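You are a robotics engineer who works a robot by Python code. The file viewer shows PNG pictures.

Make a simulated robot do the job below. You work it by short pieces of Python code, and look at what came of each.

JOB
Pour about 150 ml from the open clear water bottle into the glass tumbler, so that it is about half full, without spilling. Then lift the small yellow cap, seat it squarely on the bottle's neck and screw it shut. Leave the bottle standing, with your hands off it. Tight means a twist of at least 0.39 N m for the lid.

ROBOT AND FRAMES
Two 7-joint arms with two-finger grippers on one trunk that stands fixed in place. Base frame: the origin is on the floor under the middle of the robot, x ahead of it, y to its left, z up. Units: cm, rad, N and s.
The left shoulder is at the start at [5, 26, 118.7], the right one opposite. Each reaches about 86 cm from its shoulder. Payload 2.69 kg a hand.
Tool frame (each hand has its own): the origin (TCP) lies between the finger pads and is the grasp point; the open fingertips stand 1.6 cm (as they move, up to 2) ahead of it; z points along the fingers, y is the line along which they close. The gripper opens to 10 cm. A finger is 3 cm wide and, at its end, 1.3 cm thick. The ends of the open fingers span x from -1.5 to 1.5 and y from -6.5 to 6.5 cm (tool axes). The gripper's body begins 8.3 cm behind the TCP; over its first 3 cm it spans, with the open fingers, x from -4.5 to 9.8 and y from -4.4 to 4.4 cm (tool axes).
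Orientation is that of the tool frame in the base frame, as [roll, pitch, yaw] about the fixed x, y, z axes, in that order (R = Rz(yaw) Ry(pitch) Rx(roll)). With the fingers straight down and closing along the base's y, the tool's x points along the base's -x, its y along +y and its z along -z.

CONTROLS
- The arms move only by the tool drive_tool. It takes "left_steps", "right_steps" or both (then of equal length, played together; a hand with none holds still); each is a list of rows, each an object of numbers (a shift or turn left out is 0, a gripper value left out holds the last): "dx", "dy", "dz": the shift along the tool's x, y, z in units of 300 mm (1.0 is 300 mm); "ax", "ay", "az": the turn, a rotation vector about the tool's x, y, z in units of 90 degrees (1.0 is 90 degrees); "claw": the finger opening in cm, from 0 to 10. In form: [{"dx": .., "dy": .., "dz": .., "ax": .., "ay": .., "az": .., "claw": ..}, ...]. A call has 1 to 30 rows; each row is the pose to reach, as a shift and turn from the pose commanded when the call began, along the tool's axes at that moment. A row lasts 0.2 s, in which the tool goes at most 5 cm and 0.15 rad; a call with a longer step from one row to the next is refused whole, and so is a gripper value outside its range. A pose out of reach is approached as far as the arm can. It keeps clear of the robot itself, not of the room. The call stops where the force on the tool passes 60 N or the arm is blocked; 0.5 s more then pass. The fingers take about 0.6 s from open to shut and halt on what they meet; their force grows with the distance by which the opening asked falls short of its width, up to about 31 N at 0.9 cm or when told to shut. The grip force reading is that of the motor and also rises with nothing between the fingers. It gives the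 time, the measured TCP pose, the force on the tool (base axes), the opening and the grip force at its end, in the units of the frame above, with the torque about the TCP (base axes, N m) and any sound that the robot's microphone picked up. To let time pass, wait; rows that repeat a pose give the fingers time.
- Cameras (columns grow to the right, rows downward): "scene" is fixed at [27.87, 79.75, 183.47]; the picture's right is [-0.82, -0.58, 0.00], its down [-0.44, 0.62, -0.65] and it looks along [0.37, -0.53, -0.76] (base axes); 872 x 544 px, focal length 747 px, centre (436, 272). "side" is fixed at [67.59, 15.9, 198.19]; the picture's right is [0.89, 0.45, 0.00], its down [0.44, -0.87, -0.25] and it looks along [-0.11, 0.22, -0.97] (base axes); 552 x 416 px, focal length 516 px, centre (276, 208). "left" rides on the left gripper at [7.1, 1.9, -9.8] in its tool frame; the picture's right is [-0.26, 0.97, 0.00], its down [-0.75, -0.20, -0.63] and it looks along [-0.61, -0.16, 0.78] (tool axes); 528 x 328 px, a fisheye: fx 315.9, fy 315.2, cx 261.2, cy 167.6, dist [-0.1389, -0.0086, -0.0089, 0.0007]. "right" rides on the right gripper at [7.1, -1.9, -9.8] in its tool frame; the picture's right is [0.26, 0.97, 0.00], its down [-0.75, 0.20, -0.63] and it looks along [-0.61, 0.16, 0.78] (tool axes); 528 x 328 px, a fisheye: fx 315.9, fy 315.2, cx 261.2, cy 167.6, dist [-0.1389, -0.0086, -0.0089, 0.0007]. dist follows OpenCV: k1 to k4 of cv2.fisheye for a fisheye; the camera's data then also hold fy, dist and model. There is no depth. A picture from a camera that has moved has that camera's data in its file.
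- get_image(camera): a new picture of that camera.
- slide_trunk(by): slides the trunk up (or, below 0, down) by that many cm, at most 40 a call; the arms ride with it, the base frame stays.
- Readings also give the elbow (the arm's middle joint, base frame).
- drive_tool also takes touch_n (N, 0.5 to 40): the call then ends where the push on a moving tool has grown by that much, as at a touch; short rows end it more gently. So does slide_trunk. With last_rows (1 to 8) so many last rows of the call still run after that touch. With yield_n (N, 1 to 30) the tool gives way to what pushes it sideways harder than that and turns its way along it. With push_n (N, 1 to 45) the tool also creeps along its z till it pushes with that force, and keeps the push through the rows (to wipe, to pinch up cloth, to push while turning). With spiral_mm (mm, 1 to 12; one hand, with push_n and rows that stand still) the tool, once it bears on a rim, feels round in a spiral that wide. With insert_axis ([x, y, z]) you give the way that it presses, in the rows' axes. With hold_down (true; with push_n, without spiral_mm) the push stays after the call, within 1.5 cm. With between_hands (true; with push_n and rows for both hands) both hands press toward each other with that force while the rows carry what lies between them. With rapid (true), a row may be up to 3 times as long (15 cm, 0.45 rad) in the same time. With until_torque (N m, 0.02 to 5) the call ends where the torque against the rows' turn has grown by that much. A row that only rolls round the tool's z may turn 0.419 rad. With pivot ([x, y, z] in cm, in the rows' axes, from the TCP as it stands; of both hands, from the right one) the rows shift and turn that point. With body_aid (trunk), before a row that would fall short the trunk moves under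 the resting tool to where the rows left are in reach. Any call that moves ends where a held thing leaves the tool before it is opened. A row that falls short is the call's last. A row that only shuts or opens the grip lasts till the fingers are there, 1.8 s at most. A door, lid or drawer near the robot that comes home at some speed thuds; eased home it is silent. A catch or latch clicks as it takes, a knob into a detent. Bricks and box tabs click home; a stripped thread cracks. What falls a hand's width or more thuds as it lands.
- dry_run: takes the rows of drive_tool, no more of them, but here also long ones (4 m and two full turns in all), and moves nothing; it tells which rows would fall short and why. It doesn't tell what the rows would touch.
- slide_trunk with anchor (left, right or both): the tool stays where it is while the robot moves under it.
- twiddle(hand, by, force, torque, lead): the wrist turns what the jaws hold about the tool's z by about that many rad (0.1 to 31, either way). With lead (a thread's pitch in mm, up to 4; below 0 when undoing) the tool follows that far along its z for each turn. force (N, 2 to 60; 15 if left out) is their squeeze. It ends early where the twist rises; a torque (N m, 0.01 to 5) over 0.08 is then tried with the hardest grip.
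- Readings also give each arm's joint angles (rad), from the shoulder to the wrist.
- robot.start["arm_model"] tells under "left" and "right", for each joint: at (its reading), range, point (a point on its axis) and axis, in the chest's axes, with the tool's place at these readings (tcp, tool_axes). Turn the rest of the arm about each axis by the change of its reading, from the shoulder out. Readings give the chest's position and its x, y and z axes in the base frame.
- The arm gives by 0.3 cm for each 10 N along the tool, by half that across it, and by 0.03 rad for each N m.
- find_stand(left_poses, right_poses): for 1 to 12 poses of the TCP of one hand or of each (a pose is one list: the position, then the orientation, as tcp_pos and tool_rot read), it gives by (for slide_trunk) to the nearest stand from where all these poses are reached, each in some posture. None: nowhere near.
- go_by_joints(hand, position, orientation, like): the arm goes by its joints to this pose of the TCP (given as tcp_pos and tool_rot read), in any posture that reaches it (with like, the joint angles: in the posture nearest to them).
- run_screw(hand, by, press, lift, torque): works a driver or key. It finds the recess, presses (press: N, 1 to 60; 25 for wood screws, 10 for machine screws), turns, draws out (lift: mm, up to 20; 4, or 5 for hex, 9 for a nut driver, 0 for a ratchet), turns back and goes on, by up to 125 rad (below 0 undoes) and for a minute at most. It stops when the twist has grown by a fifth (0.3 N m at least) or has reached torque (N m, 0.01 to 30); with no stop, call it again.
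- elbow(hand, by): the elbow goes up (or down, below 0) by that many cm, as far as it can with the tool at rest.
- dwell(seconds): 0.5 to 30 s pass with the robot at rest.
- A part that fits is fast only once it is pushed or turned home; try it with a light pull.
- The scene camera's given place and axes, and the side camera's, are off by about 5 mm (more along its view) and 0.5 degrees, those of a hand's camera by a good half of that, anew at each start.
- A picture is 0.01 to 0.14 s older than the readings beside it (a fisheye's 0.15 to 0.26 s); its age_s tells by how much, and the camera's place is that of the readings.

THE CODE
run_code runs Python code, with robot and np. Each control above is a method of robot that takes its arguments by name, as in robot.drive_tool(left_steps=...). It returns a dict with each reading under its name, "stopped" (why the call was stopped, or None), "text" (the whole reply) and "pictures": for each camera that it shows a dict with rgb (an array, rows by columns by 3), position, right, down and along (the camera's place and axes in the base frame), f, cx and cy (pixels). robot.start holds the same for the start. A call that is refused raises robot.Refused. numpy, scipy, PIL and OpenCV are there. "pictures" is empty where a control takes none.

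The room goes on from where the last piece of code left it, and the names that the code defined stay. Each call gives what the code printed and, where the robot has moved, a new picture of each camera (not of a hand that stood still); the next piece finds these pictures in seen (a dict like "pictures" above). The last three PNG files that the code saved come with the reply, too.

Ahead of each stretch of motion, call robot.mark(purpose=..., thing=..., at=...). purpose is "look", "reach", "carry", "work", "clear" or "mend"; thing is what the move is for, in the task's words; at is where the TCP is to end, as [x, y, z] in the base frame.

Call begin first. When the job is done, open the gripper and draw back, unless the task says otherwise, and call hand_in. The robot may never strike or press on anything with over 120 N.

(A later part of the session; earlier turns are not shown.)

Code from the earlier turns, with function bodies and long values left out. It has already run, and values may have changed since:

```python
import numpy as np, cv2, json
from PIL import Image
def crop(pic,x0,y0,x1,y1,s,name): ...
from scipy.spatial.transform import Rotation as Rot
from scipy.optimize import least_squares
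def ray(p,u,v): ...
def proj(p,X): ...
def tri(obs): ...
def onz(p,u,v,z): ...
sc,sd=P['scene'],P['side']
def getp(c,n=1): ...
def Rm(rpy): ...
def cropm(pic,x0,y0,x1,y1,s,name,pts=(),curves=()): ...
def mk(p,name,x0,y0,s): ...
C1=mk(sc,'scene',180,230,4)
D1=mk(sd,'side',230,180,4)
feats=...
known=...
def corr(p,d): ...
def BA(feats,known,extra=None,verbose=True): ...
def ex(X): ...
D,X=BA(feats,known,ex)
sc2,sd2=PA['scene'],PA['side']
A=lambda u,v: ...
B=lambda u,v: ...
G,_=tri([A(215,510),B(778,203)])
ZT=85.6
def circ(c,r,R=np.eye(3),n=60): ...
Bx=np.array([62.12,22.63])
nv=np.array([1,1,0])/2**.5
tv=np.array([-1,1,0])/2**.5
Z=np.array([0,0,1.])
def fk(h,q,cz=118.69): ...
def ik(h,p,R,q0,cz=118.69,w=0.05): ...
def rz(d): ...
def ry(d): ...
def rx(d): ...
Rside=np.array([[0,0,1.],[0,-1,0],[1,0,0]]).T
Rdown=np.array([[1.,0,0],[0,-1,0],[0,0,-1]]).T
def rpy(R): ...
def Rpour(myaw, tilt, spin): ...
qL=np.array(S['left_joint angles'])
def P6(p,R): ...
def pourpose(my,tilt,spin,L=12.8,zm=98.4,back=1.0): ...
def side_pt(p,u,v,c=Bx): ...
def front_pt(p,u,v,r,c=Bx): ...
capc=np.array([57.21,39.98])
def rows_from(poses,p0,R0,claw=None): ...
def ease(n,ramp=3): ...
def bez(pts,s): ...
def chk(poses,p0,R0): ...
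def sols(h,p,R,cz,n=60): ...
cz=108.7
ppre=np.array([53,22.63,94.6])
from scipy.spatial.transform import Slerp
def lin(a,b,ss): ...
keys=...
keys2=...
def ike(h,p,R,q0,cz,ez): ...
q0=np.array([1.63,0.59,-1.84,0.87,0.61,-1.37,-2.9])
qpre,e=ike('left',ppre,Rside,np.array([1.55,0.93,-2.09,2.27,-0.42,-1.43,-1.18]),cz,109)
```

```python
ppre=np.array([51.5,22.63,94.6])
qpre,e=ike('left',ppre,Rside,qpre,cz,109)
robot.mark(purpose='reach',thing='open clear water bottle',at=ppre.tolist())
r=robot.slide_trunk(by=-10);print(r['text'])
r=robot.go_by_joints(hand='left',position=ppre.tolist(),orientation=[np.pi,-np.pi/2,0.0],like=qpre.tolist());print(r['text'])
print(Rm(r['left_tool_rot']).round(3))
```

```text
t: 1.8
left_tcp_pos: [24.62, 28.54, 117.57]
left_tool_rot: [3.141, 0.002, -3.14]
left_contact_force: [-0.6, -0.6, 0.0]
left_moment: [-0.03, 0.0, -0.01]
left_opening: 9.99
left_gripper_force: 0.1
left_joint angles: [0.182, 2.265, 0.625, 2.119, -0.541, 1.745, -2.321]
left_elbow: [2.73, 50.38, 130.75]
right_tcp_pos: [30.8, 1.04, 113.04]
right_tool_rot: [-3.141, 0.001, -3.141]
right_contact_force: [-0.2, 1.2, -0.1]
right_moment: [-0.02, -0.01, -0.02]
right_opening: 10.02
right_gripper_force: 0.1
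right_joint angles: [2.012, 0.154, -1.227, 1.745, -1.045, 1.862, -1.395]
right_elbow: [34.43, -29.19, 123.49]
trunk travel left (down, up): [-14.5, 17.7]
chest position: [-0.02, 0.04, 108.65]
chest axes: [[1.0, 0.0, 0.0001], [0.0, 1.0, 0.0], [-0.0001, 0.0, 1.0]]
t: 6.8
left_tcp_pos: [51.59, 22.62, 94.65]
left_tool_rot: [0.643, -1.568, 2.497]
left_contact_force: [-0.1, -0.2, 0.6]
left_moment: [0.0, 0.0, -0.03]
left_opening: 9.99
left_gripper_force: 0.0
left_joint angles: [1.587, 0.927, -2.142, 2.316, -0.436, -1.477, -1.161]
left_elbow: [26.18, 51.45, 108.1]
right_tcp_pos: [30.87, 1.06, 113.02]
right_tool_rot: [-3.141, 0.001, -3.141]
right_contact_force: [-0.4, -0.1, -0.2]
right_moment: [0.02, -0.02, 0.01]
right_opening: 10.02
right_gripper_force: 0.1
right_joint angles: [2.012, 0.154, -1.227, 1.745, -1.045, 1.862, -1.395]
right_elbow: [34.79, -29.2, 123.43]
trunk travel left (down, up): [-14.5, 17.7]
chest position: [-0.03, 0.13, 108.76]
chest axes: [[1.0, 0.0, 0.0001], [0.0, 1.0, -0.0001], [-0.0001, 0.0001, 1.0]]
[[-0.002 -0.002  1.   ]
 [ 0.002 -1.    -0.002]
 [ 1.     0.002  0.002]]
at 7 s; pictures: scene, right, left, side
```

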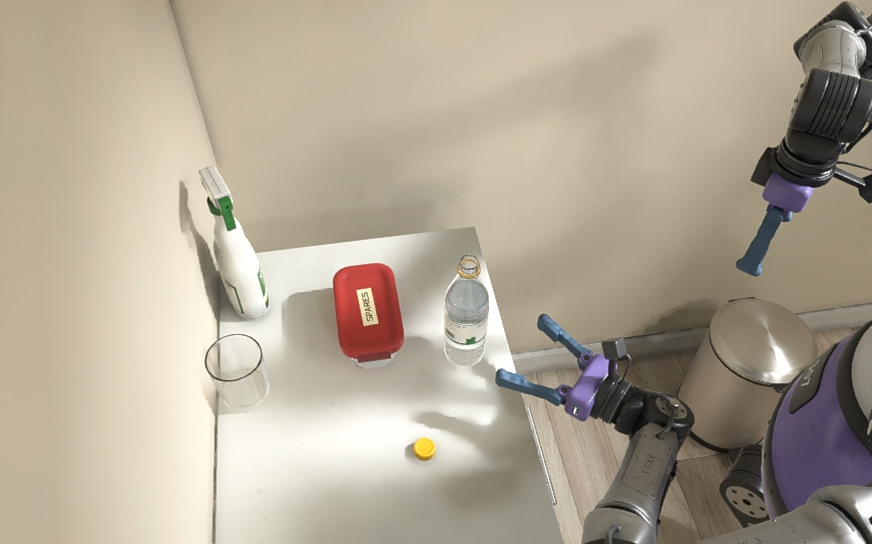

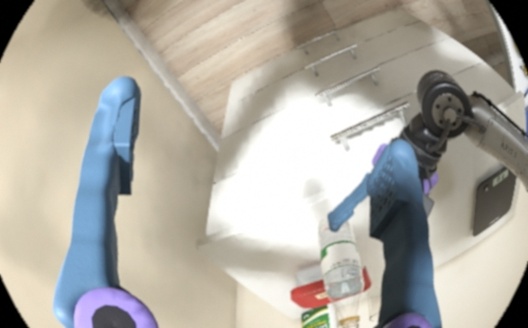

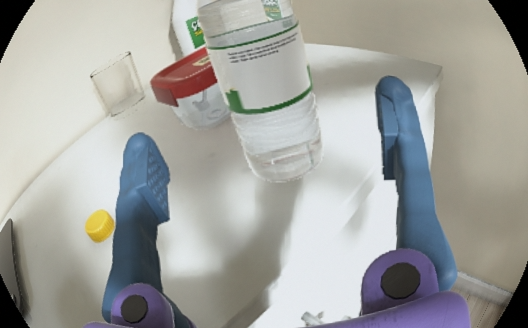

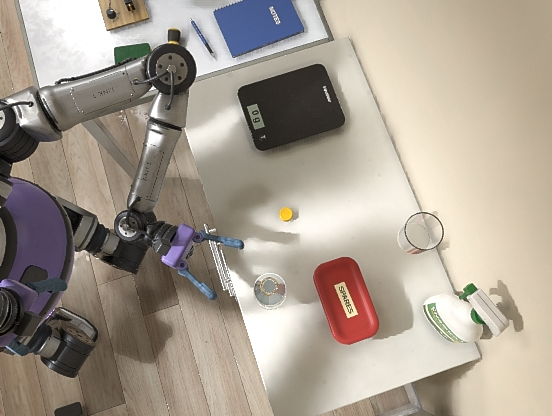

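```python
r1=r
PB0={c:getp(c,3) for c in ('scene','side','left')}
PB={c:corr(PB0[c],D[c]) for c in PB0}
cur=[circ([*Bx,ZT+z],rr) for z,rr in[(0,2.7),(6.5,3.15),(11.5,3.15)]]+[circ(G,3.93),circ([G[0],G[1],ZT],3.5),circ([*capc,86.9],1.5),circ([*capc,85.6],1.55)]
cropm(PB['left'],70,0,460,260,4,'a.png',curves=cur,pts=[X['tNR']])
cropm(PB['left'],70,0,460,260,4,'b.png')
def pose(r,h): return np.array(r[h+'_tcp_pos'],float),Rm(r[h+'_tool_rot'])
p,R=pose(r1,'left')
pts=[p+R@[sx,sy,1.0] for sx in(-1.1,1.1) for sy in(-5.7,5.7)]
a=cropm(PB['scene'],480,300,580,420,8,None,pts);b=cropm(PB['side'],170,210,270,330,8,None,pts)
Image.fromarray(np.hstack([a,b])).save('c.png')
```

```text
at 7 s; pictures: a.png, b.png, c.png
```

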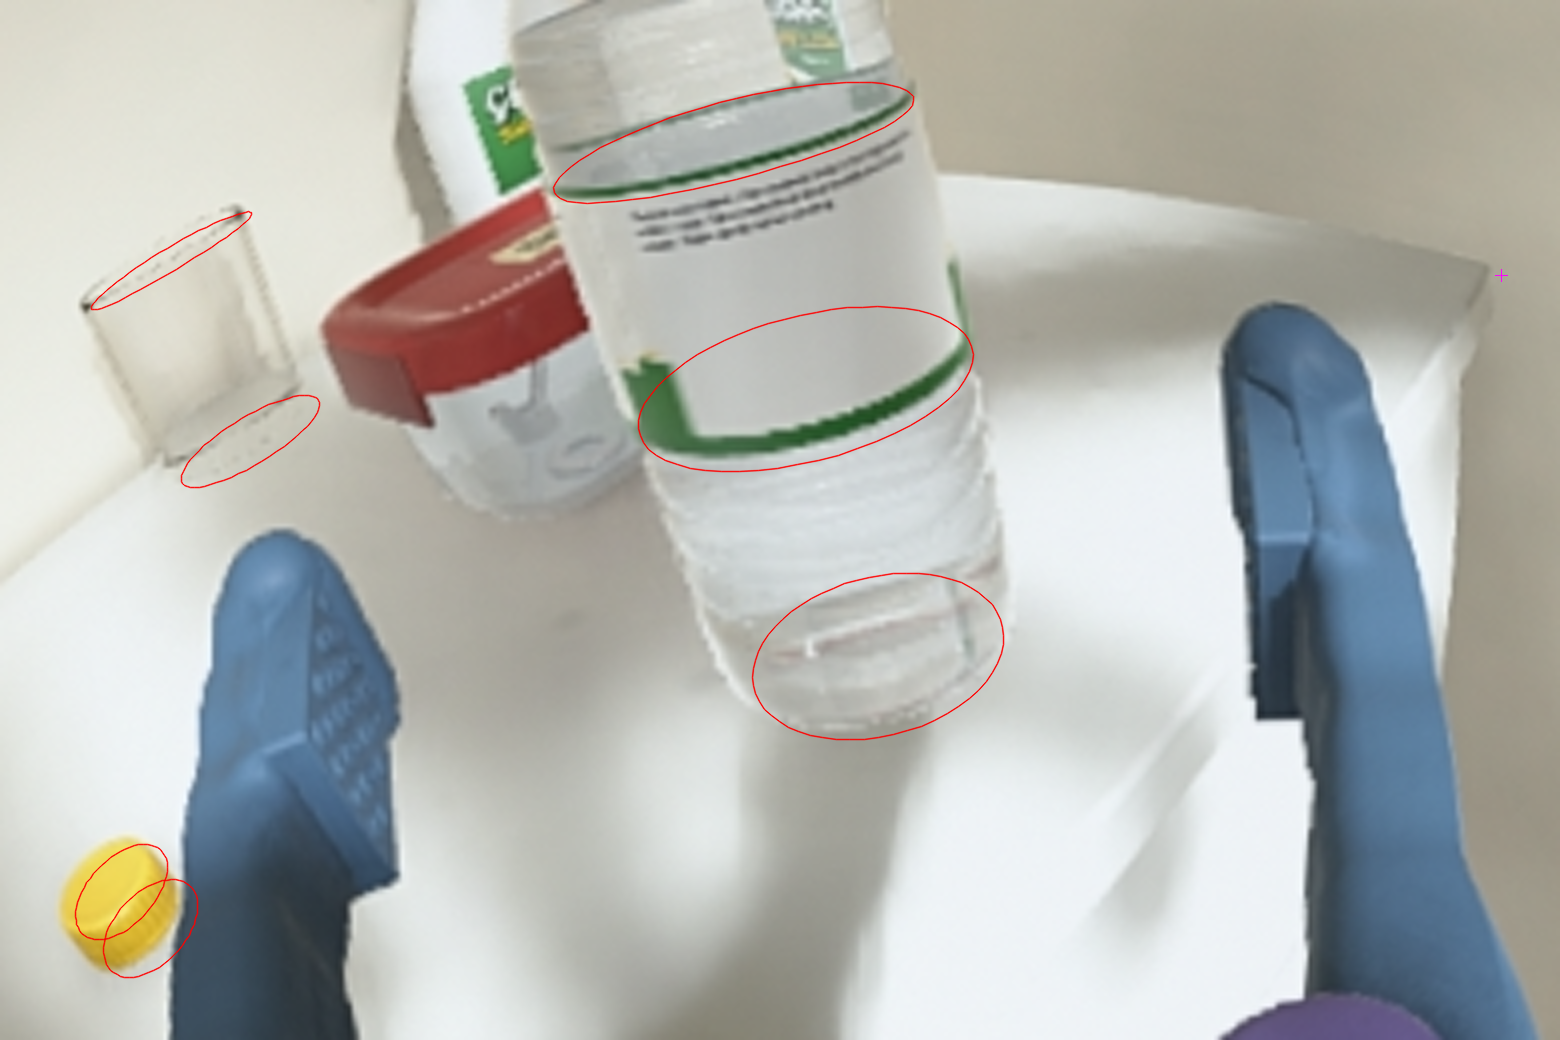

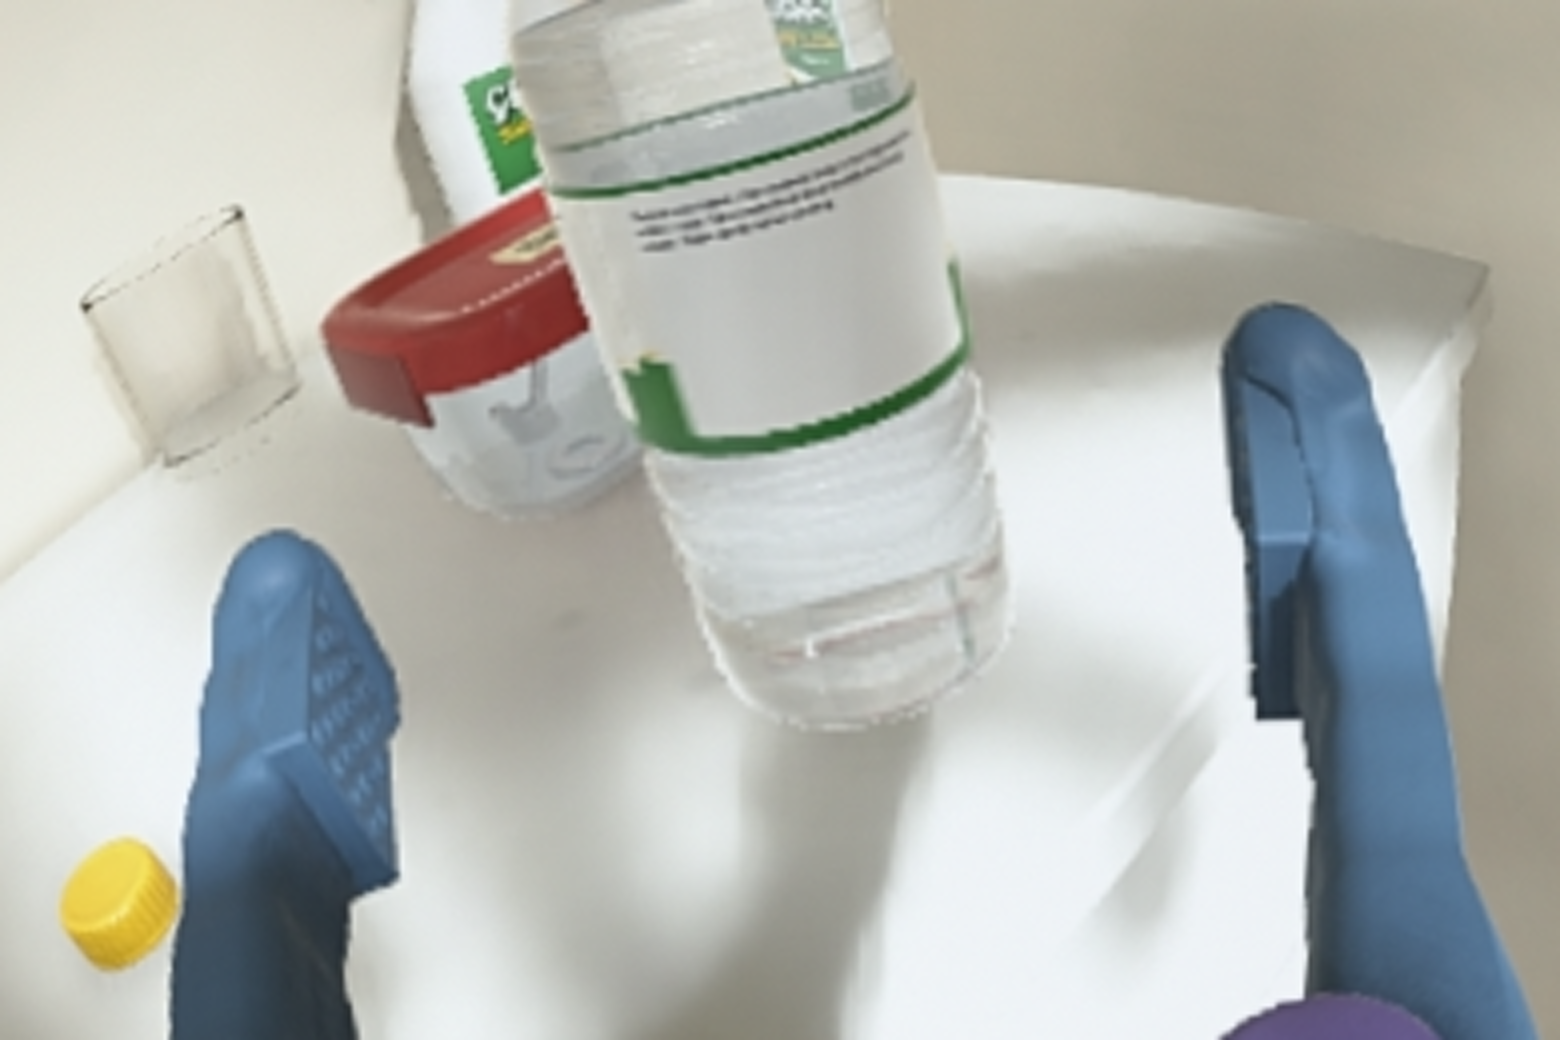

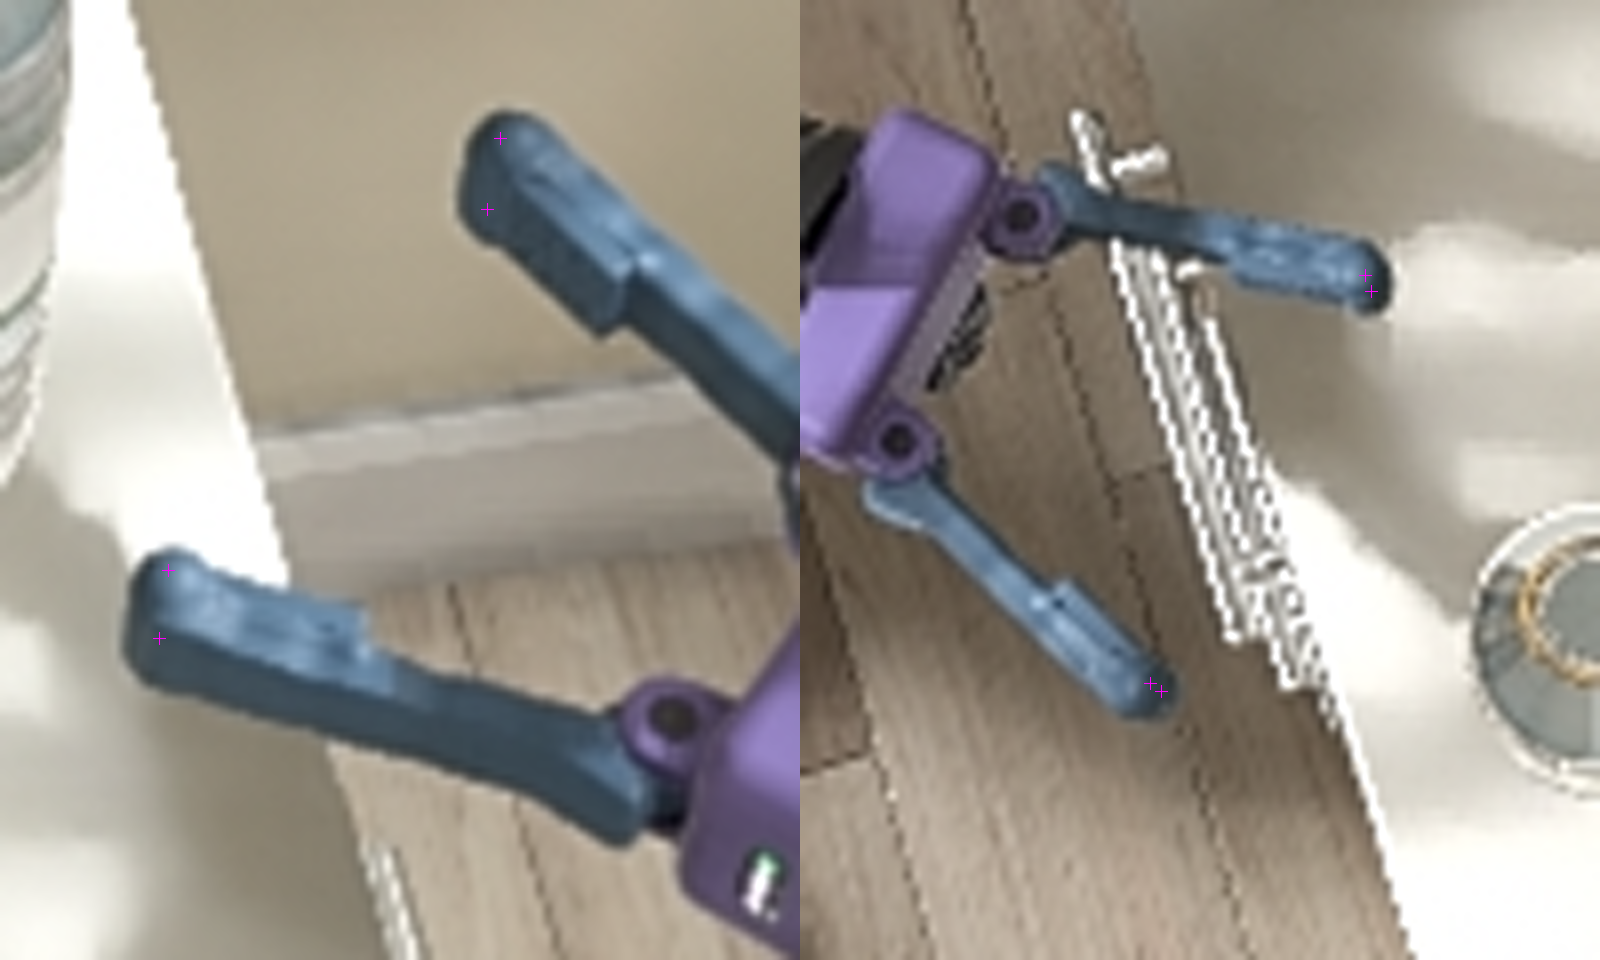

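```python
L3=mk(PB0['left'],'left',70,0,4);C4=mk(sc,'scene',480,300,8);D4=mk(sd,'side',170,210,8)
feats['cap'].append(L3(106,886));feats['tNR'].append(L3(1488,266))
feats['grim']=[C1(215,510),D1(778,203),L3(161,258)]
u,v=proj(sd2,[*Bx,97.3])[0];feats['labtop']=[L3(732,139),('side',sd,u,v,0.01)]
u,v=proj(sd2,[*Bx,92.3])[0];feats['labbot']=[L3(805,382),('side',sd,u,v,0.01)]
p,R=pose(r1,'left')
known+=[(p+R@[0,-5.7,1.0],C4(168,618,.4)),(p+R@[0,5.7,1.0],C4(501,177,.4)),(p+R@[0,-5.7,1.0],D4(1362-800,278,.5)),(p+R@[0,5.7,1.0],D4(1146-800,689,.5))]
def ex2(X): return ex(X)+list((X['ring'][:2]-X['labtop'][:2])/.03)+list((X['ring'][:2]-X['labbot'][:2])/.03)
D,X=BA(feats,known,ex2)
```

```text
cost 19.920822557014397 141 66
scene [ 0.3283  0.033  -0.0152 -0.0037  0.0004 -0.0047]
side [-0.2334  0.3608 -0.5344 -0.0022 -0.003   0.0013]
left [-0.0991  0.1864 -0.2568 -0.0043  0.0043 -0.0039]
right [-0.0451  0.0169  0.7887 -0.0023  0.001   0.0033]
cap [57.19 40.16 87.08] [0.12 0.09 0.15] [('scene', [0.2, 0.1]), ('side', [-0.2, -0.5]), ('left', [0.3, 0.1]), ('left', [0.4, -0.2])]
ring [ 62.2   22.71 105.79] [0.11 0.05 0.11] [('scene', [0.2, -0.4]), ('side', [-0.1, 0.1]), ('left', [-0.2, -0.1]), ('right', [-0.7, -0.2])]
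mouth [ 62.2   22.71 107.02] [0.11 0.06 0.11] [('scene', [0.2, 0.3]), ('side', [0.0, 0.4]), ('left', [0.1, 1.0]), ('right', [-0.0, -0.5])]
water [62.21 22.7  99.78] [0.11 0.06 0.13] [('scene', [-0.2, -0.4]), ('side', [-0.1, -0.7]), ('left', [0.0, -0.3]), ('right', [0.3, -0.2])]
label [76.61 28.39 92.27] [0.17 0.1  0.21] [('scene', [-0.0, -0.0]), ('side', [0.0, -0.0]), ('left', [-0.0, -0.0])]
tNR [75.73 -0.63 85.9 ] [0.22 0.14 0.17] [('scene', [-0.2, 0.3]), ('left', [-0.0, 0.5]), ('right', [0.5, 0.5]), ('left', [0.7, 0.0])]
disp [40.68 57.53 87.91] [0.14 0.18 0.21] [('side', [-0.3, -0.0]), ('left', [0.1, -0.0]), ('right', [-0.1, 0.3])]
T [44.61 53.83 87.97] [0.14 0.16 0.21] [('side', [0.5, -0.2]), ('left', [-0.2, -0.4]), ('right', [-0.3, -0.2])]
logo [53.03 70.15 87.88] [0.18 0.22 0.21] [('side', [-0.1, 0.0]), ('left', [-0.3, -0.2]), ('right', [0.4, 0.7])]
notes [28.75 91.06 75.5 ] [0.25 0.53 0.6 ] [('side', [0.0, 0.1]), ('left', [0.5, 0.1]), ('right', [0.3, -0.4])]
tFL [51.02 87.43 85.93] [0.22 0.27 0.19] [('side', [0.3, -0.0]), ('left', [-0.4, -0.4])]
grim [84.87 47.96 94.88] [0.19 0.11 0.16] [('scene', [-0.1, 0.2]), ('side', [-0.2, -0.1]), ('left', [0.3, -0.3])]
labtop [62.2  22.7  96.87] [0.11 0.06 0.13] [('left', [-0.1, 0.0]), ('side', [-0.0, 0.4])]
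labbot [62.2  22.69 91.89] [0.11 0.06 0.13] [('left', [-0.5, 0.1]), ('side', [-0.1, 0.4])]
k scene [ 0.2 -0.1]
k scene [-0.   1.1]
k side [-0.1  0.6]
k side [ 0.6 -0.3]
k side [-0.9  0.3]
k scene [ 0.1 -1.7]
k scene [-0.1 -0.2]
k side [0.2 1. ]
k side [0.6 0. ]
at 7 s; pictures: none, as the robot has not moved
```

```python
Bx=np.array([62.2,22.70]);G=X['grim'].copy();ZT=85.85;capc=X['cap'][:2].copy();HB=21.15
ph=[0.15,0.5,1.2,12.4,13.3,14.0,15.7,17.2,18.6,19.0,HB];prr=[2.5,2.85,3.1,3.12,3.03,2.88,2.38,1.8,1.25,1.1,1.1]
hh=np.arange(0.175,HB,0.05);rr=np.interp(hh,ph,prr)
V0=(np.pi*rr**2*0.05)[hh<13.93].sum()
def keep(t):
    t=np.radians(t);d=np.clip((1.1-(HB-hh)/np.tan(t))/rr,-1,1)
    return (rr**2*(np.arccos(d)-d*np.sqrt(1-d*d))).sum()*0.05
print('V0',V0,'cap',(np.pi*rr**2*0.05).sum(),[(t,round(V0-keep(t))) for t in(60,66,68,70,72,74,76,78,80,81,82,83,84,86)])
pg=np.array([62.5,22.70,94.4]);Mt=np.array([107.0-94.4,0,-0.3])
MY,SP=-24,72
def lip_pose(t,my=MY,sp=SP,back=1.3,dz=0):
    R=Rpour(my,t,sp);m=rz(my)@[1,0,0];a=np.radians(t)
    lip=G-back*m+Z*(dz+np.interp(t,[55,60,66,70,73,78,90],[9,7,4.7,3.4,2.7,2.4,2.3]))
    mouth=lip-1.2*(np.cos(a)*m-np.sin(a)*Z)
    return mouth-R@Mt,R
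pe,Re=lip_pose(60)
def carry(s):
    k=np.clip((s-.08)/.92,0,1);tl=60*np.clip((s-.25)/.75,0,1)**1.3
    yaw=(MY+SP)*np.sin(k*np.pi/2)
    return bez([pg,pg+[-1,1,15],np.array([60,50,106]),pe],s),Rpour(yaw-SP,tl,SP)
cp=[carry(s) for s in ease(24,5)]
print(chk(cp,pg,Rside))
for p,R in cp[::2]:
    b=p+R@(Mt-[HB,0,0]);m=p+R@Mt;print('tcp',p.round(1),'base n,t,z',np.round([b@nv,b@tv,b[2]],1),'mouth',np.round([m@nv,m@tv,m[2]],1),round(np.degrees(np.arccos(R[2,0]))))
p0,R0=pose(r1,'left')
full=[(pg,Rside)]+cp[1::2]+[lip_pose(t) for t in(66,70,74,78,82,84,86)]
print(robot.dry_run(left_steps=rows_from(full,p0,R0))['text'])
q=np.array(r1['left_joint angles'])
for p,R in full: q,e=ik('left',p,R,q,cz)
print(q.round(2),e,fk('left',q,cz)[2][3])
```

```text
V0 412.31221410677824 cap 491.6378795299935 [(60, -69), (66, -57), (68, -50), (70, -41), (72, -30), (74, -15), (76, 4), (78, 30), (80, 65), (81, 85), (82, 106), (83, 128), (84, 150), (86, 195)]
(np.float64(2.36), 0.09121532380217243)
tcp [62.5 22.7 94.8] base n,t,z [ 60.  -27.9  86.2] mouth [ 60.  -27.9 107.4] 0
tcp [62.3 23.1 96.6] base n,t,z [ 60.2 -27.6  88.1] mouth [ 60.2 -27.6 109.2] 0
tcp [62.1 24.3 99.4] base n,t,z [ 60.9 -26.5  90.8] mouth [ 60.9 -26.5 112. ] 0
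tcp [ 61.9  27.  102.1] base n,t,z [ 62.6 -24.5  93.6] mouth [ 62.6 -24.5 114.7] 0
tcp [ 61.9  30.7 103.8] base n,t,z [ 65.3 -21.4  95.3] mouth [ 65.1 -22.8 116.4] 4
tcp [ 62.2  34.9 104.6] base n,t,z [ 68.4 -17.7  96.2] mouth [ 68.5 -21.5 117. ] 11
tcp [ 63.   39.4 104.5] base n,t,z [ 71.7 -13.9  96.4] mouth [ 72.6 -20.6 116.5] 18
tcp [ 64.2  43.8 103.6] base n,t,z [ 75.2 -10.6  96.1] mouth [ 77.4 -20.  114.9] 27
tcp [ 66.1  47.8 102.1] base n,t,z [78.8 -8.1 95.3] mouth [ 82.5 -20.2 112.2] 37
tcp [68.8 51.  99.9] base n,t,z [82.3 -6.8 94.1] mouth [ 87.5 -21.3 108.6] 47
tcp [71.3 52.7 98. ] base n,t,z [84.9 -6.7 93.1] mouth [ 91.1 -22.8 105.4] 55
tcp [73.  53.3 96.8] base n,t,z [86.4 -7.1 92.5] mouth [ 92.9 -24.1 103.3] 59
every row is in reach
[ 1.75  0.55 -2.2   0.92  0.71 -1.29 -2.82] 8.724768236180783e-06 [ 33.67508293  41.93021364 112.77740909]
at 7 s; pictures: scene, side
```

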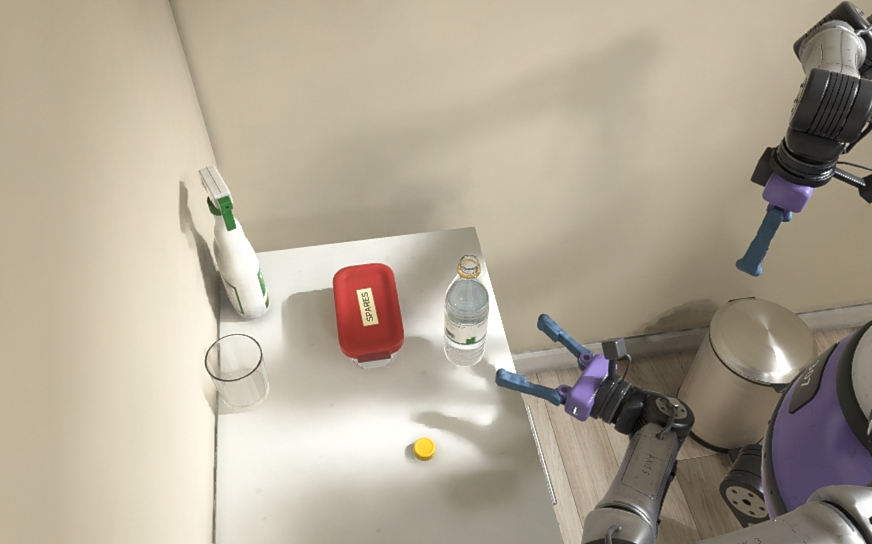

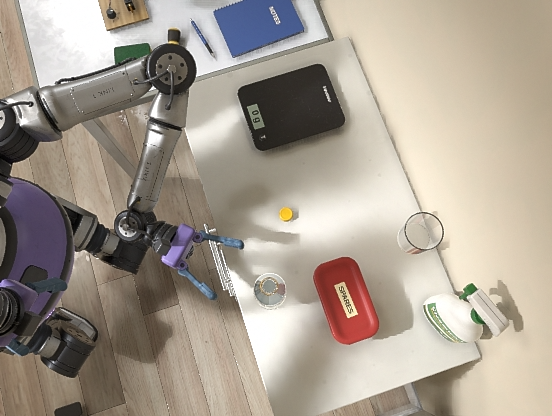

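```python
def show(r,hands=('left',)):
    print('t',r.get('t'),'stopped',r['stopped'])
    for l in r['text'].split('\n'):
        if any(l.startswith(h) for h in hands) or not l.startswith(('left_','right_','t:','chest axes','trunk')): print(l)
CMD={'left':(ppre.copy(),Rside.copy())}
def drive(h,poses,claw=None,**kw):
    r=robot.drive_tool(**{h+'_steps':rows_from(poses,*CMD[h],claw)},**kw)
    CMD[h]=(np.array(poses[-1][0],float),poses[-1][1]) if not r['stopped'] else pose(r,h)
    p,R=pose(r,h);print('err',(p-poses[-1][0]).round(2),np.degrees(Rot.from_matrix(R@poses[-1][1].T).as_rotvec()).round(2))
    return r
robot.mark(purpose='reach',thing='open clear water bottle',at=pg.tolist())
path=lin(CMD['left'],(pg,Rside),ease(7,2))+[(pg,Rside)]*3
r=drive('left',path,[10]*7+[8.2,7.0,5.6]);show(r)
r2=r
```

```text
err [-0.01  0.04 -0.01] [-0.08 -0.14  0.08]
t 9.7 stopped None
left_tcp_pos: [62.49, 22.74, 94.39]
left_tool_rot: [0.53, -1.568, 2.613]
left_contact_force: [0.5, 1.5, 0.6]
left_mean force: [-0.12, 0.01, 0.34]
left_moment: [0.02, -0.03, -0.02]
left_opening: 5.95
left_gripper_force: 9.9
left_joint angles: [1.604, 0.799, -2.072, 1.948, -0.346, -1.223, -1.086]
left_elbow: [29.36, 48.51, 108.85]
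left joints allow a turn about the tool's z of: [2.269, -6.109]
chest position: [-0.02, 0.12, 108.73]
at 10 s; pictures: scene, left, side
```

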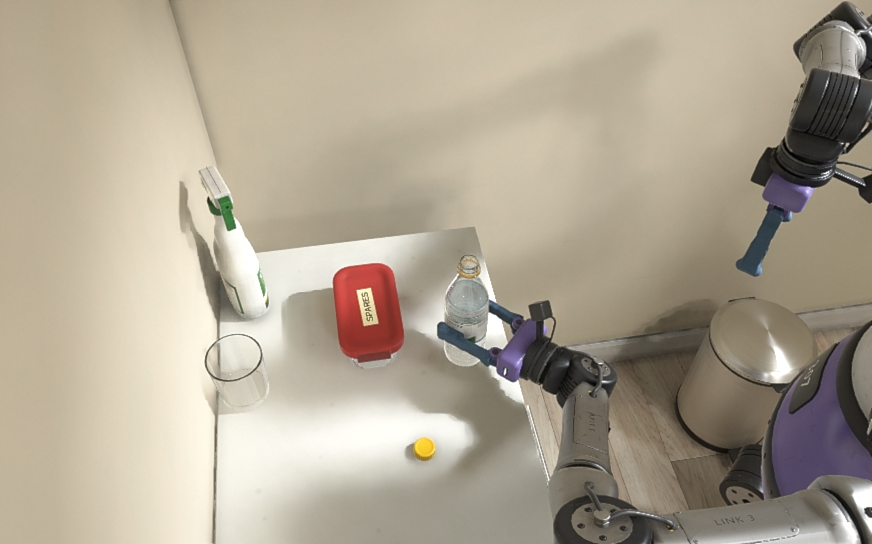

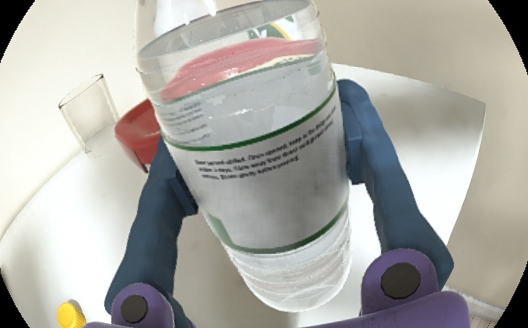

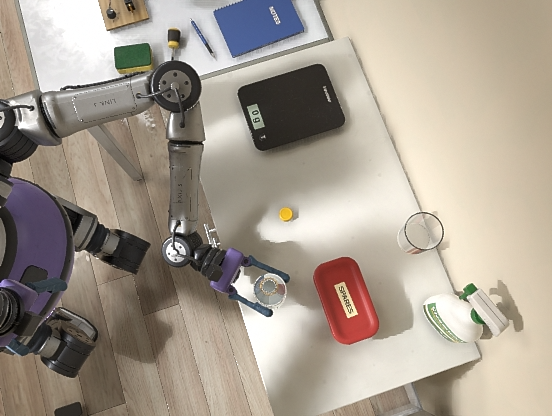

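```python
def pics(cs=('scene','side','left'),n=2): return {c:corr(getp(c,n),D[c]) for c in cs}
PC=pics()
cur=[circ([*Bx,z],rr_) for z,rr_ in[(ZT,2.7),(91.9,3.15),(96.9,3.15),(99.78,2.9),(105.75,1.6),(107,1.3)]]+[circ(G,3.93)]
cropm(PC['left'],40,0,420,328,4,'a.png',curves=cur)
a=cropm(PC['scene'],430,240,530,380,7,None,curves=cur[3:]);b=cropm(PC['side'],235,255,305,325,14,None,curves=cur[3:])
Image.fromarray(np.hstack([a,b])).save('b.png')
```

```text
at 10 s; pictures: a.png, b.png
```

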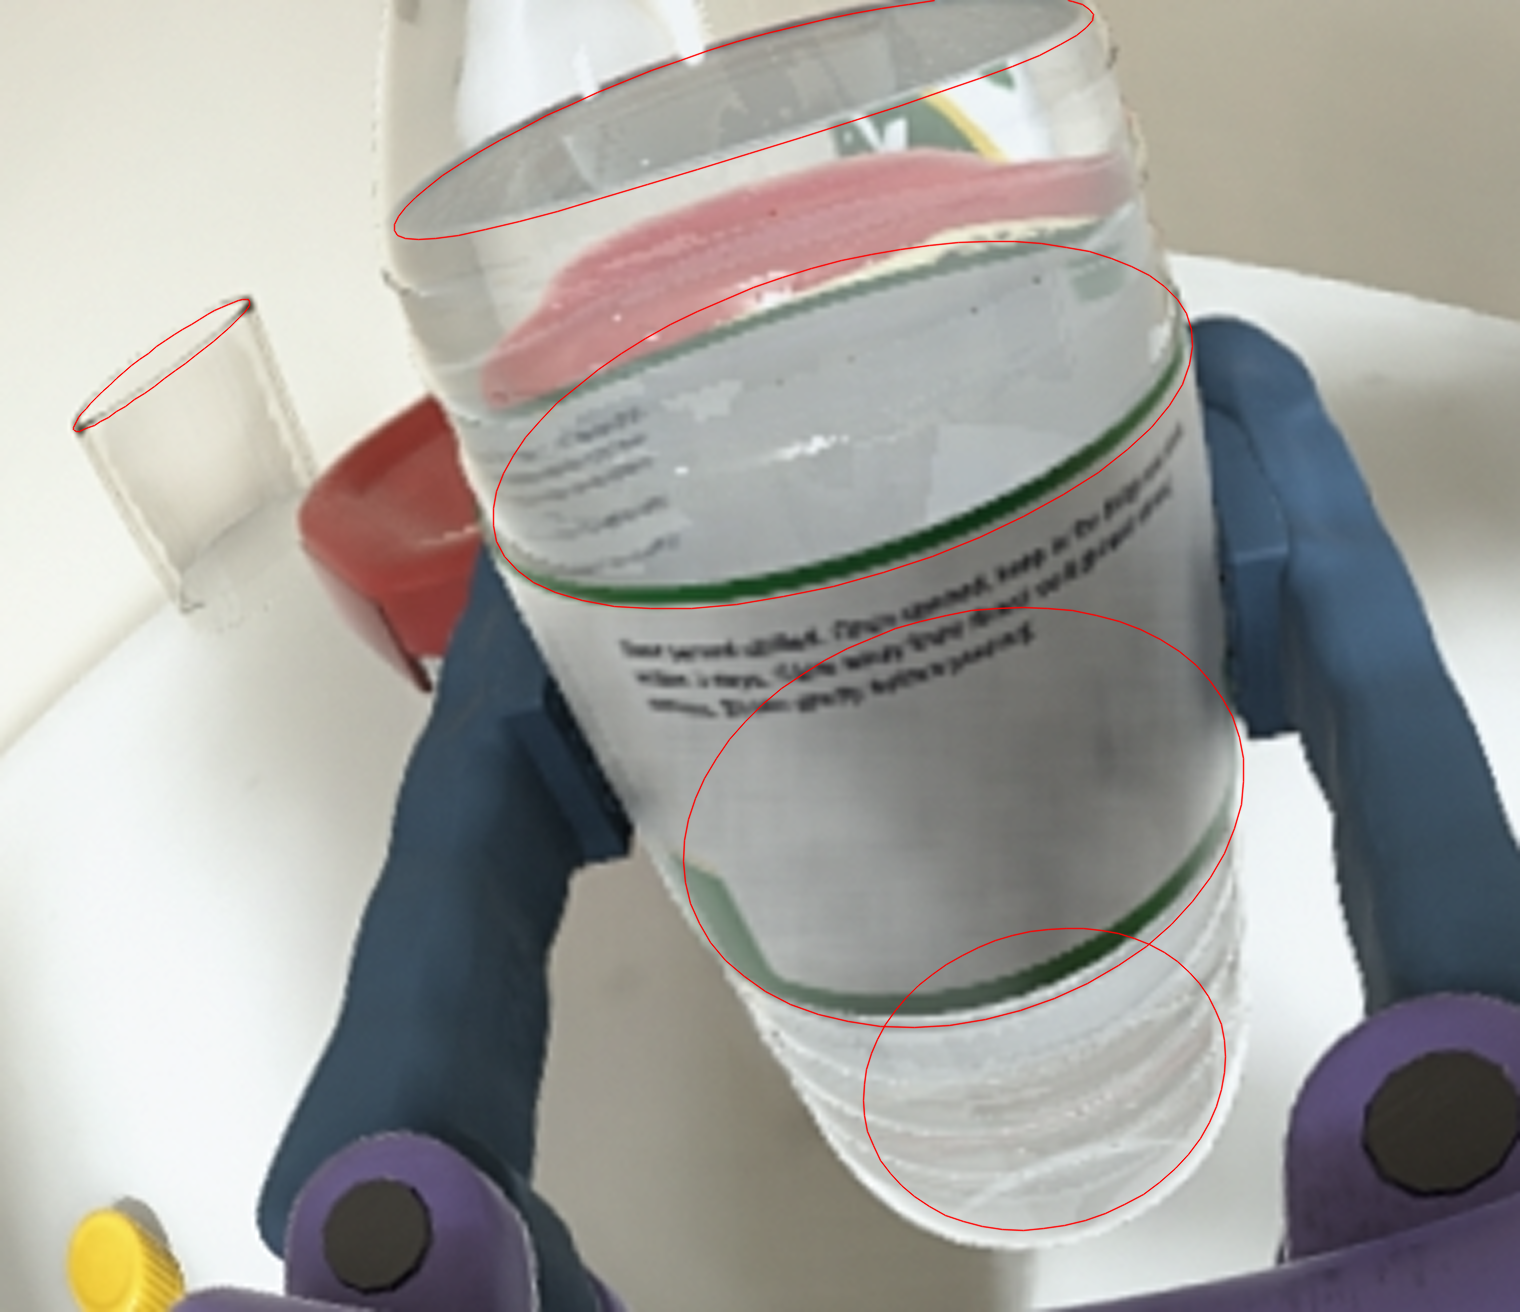

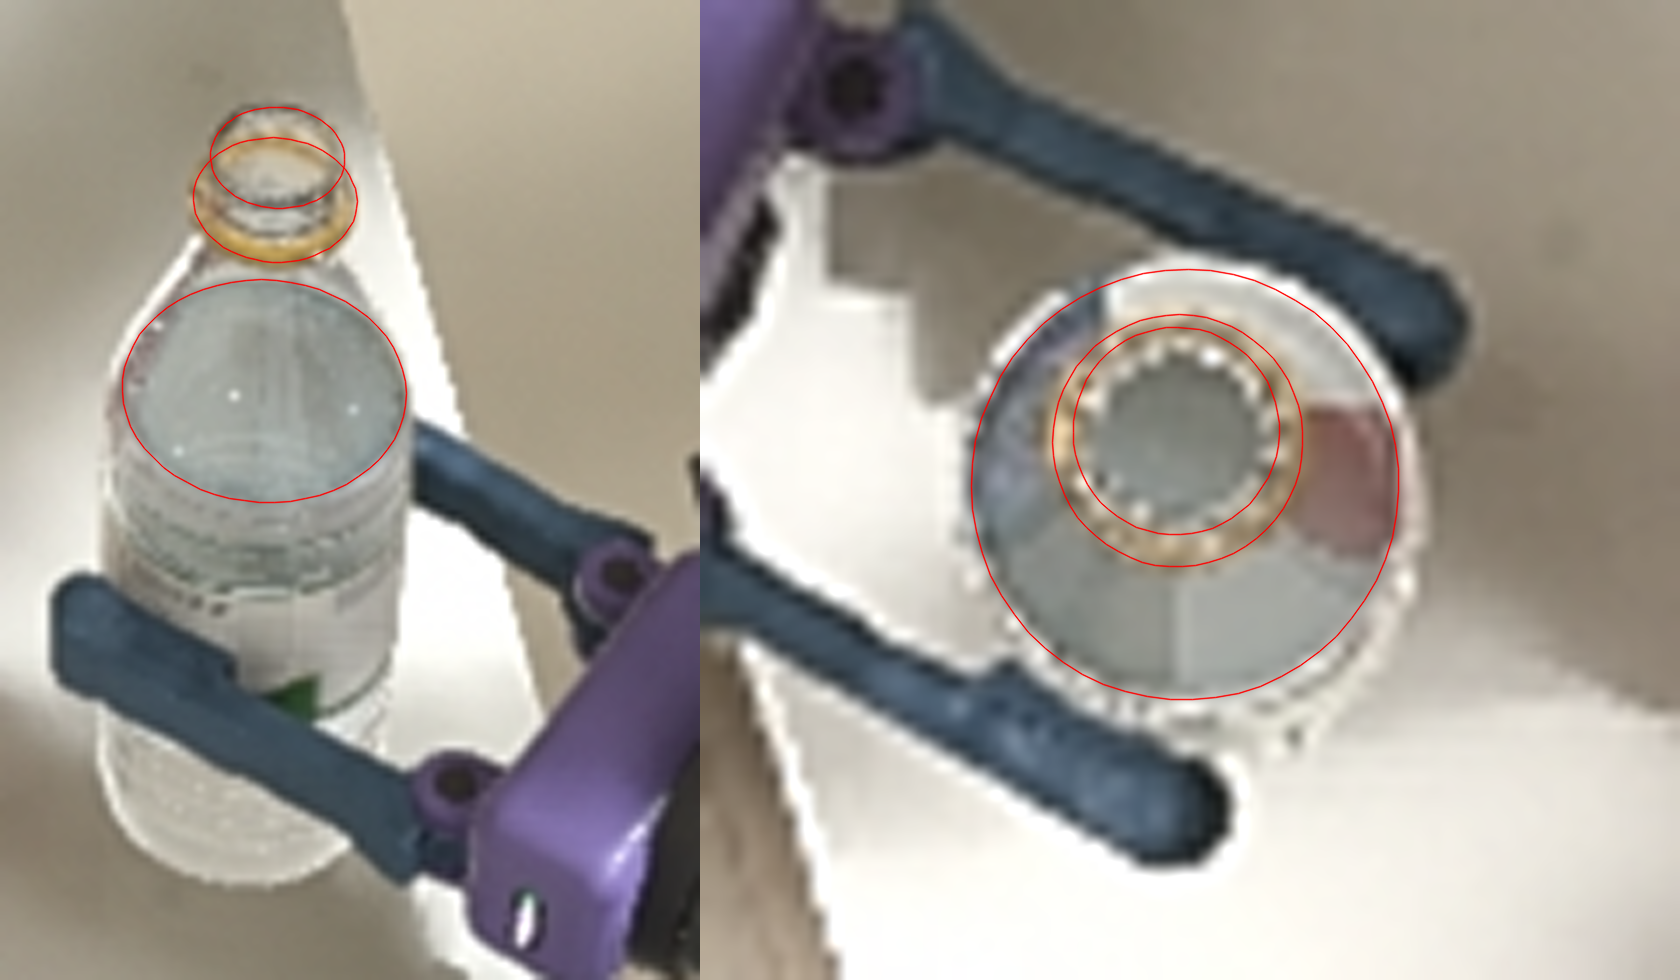

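```python
def lip_pose(t,my=MY,sp=SP,back=1.3,dz=0):
    R=Rpour(my,t,sp);m=rz(my)@[1,0,0];a=np.radians(t)
    lip=G-back*m+Z*(dz+np.interp(t,[35,40,50,60,66,70,73,78,90],[15,13.5,10.2,6.8,4.7,3.4,2.7,2.4,2.3]))
    mouth=lip-1.2*(np.cos(a)*m-np.sin(a)*Z)
    return mouth-R@Mt,R
Mt=np.array([12.6,0,-0.25])
pe,Re=lip_pose(40)
def carry(s):
    k=np.clip((s-.08)/.92,0,1);tl=40*np.clip((s-.3)/.7,0,1)**1.3
    yaw=(MY+SP)*np.sin(k*np.pi/2)
    return bez([pg,pg+[-1,0.5,14],np.array([62,47,105]),pe],s),Rpour(yaw-SP,tl,SP)
cp=[carry(s) for s in ease(20,5)]
print(chk(cp,pg,Rside))
for p,R in cp[1::2]:
    b=p+R@(Mt-[HB,0,0]);m=p+R@Mt;f=p+R@[1.5,-4.6,2];print('tcp',p.round(1),'base n,t,z',np.round([b@nv,b@tv,b[2]],1),'mouth',np.round([m@nv,m@tv,m[2]],1),'finger n',round(max(f@nv,(p+R@[1.5,4.6,2])@nv),1))
t=robot.dry_run(left_steps=rows_from(cp+[lip_pose(t) for t in(50,60,66,70,74,78,82,86,88)],*CMD['left']))['text'];print(t)
if 'every row' in t:
    robot.mark(purpose='carry',thing='open clear water bottle to the glass tumbler',at=pe.tolist())
    r=drive('left',[(pg,Rside)]+cp,5.0);show(r);r3=r
```

```text
(np.float64(2.94), 0.09452972452237836)
tcp [62.4 22.8 95.7] base n,t,z [ 60.1 -27.8  87.2] mouth [ 60.1 -27.8 108.3] finger n 64.9
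tcp [62.2 23.7 98.4] base n,t,z [ 60.6 -27.1  89.9] mouth [ 60.6 -27.1 111. ] finger n 65.3
tcp [ 62.2  26.3 101.6] base n,t,z [ 62.4 -25.2  93. ] mouth [ 62.4 -25.2 114.2] finger n 66.8
tcp [ 62.6  30.6 103.5] base n,t,z [ 65.7 -22.2  95. ] mouth [ 65.6 -22.9 116.1] finger n 69.5
tcp [ 63.6  35.7 104.3] base n,t,z [ 69.9 -18.5  95.8] mouth [ 70.1 -21.4 116.7] finger n 73.2
tcp [ 65.4  41.1 103.9] base n,t,z [ 74.5 -14.9  95.7] mouth [ 75.7 -20.4 116.1] finger n 77.8
tcp [ 68.1  46.1 102.8] base n,t,z [ 79.5 -12.3  95. ] mouth [ 82.  -20.3 114.4] finger n 83.1
tcp [ 71.5  49.9 101.2] base n,t,z [ 84.1 -11.   94. ] mouth [ 87.9 -21.5 111.9] finger n 88.2
tcp [ 74.3  51.8 100. ] base n,t,z [ 87.  -11.1  93.3] mouth [ 91.6 -23.1 110. ] finger n 91.5
tcp [75.6 52.4 99.5] base n,t,z [ 88.3 -11.3  93. ] mouth [ 93.1 -24.  109.2] finger n 92.9
every row is in reach
err [ 0.05 -0.05 -0.02] [-0.26 -0.03  0.07]
t 14.6 stopped None
left_tcp_pos: [75.65, 52.3, 99.43]
left_tool_rot: [-1.891, -0.875, -0.413]
left_contact_force: [-0.3, 0.3, -4.0]
left_moment: [0.01, -0.07, 0.01]
left_opening: 5.78
left_gripper_force: 23.9
left_joint angles: [1.7, 0.609, -2.051, 0.967, 0.436, -1.159, -2.035]
left_elbow: [33.23, 43.42, 111.52]
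left joints allow a turn about the tool's z of: [1.047, -5.76]
chest position: [-0.01, -0.02, 108.72]
at 15 s; pictures: scene, left, side
```

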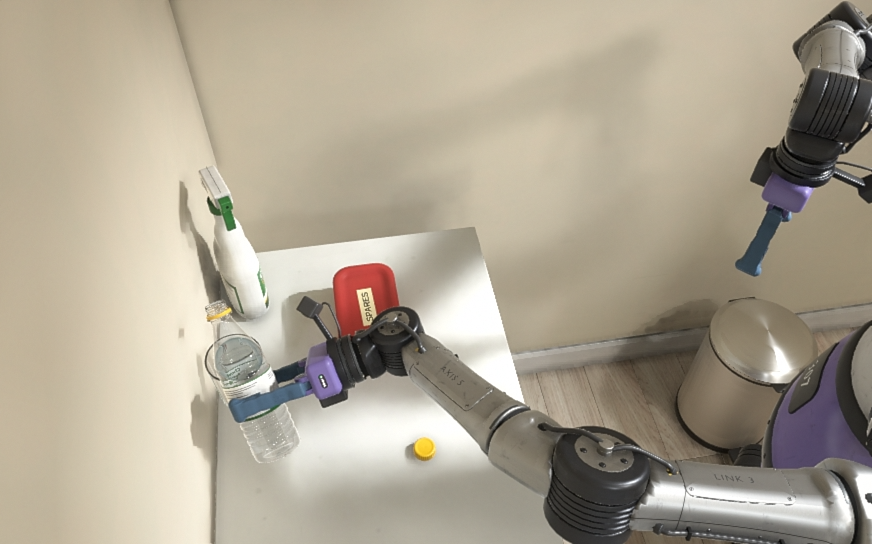

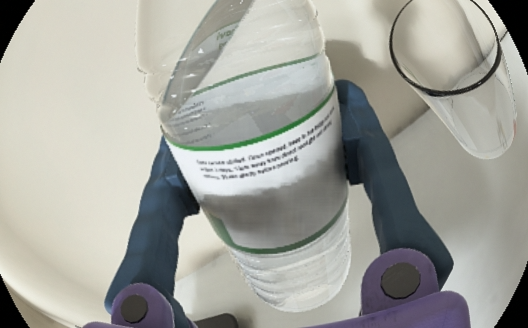

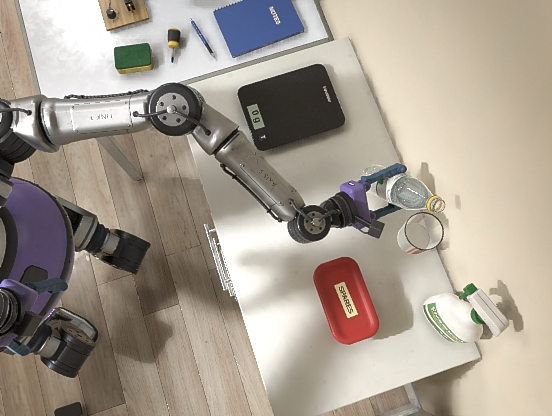

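```python
PD0={c:getp(c,2) for c in ('scene','side','left')};PD={c:corr(PD0[c],D[c]) for c in PD0}
Rax=np.array([[0,1.,0],[0,0,1],[1,0,0]]).T
def botcur(p,R): return [circ(p+R@(Mt-[s,0,0]),rr_,R@Rax) for s,rr_ in[(0,1.3),(1.25,1.6)]]
p,R=pose(r3,'left')
gc=[circ(G,3.93),circ([G[0],G[1],ZT],3.5),circ([G[0],G[1],ZT+1.0],3.3)]
cropm(PD['left'],360,0,528,180,7,'a.png',curves=gc)
a=cropm(PD['scene'],190,290,290,420,8,None,curves=gc[:1]+botcur(p,R));b=cropm(PD['side'],385,180,465,284,10,None,curves=gc+botcur(p,R))
Image.fromarray(np.hstack([a,b])).save('b.png')
cropm(PD['left'],360,0,528,180,7,'c.png')
print(robot.dry_run(left_steps=rows_from([lip_pose(t) for t in range(42,90,2)],*CMD['left']))['text'])
```

```text
every row is in reach
at 15 s; pictures: scene, side, a.png, b.png, c.png
```

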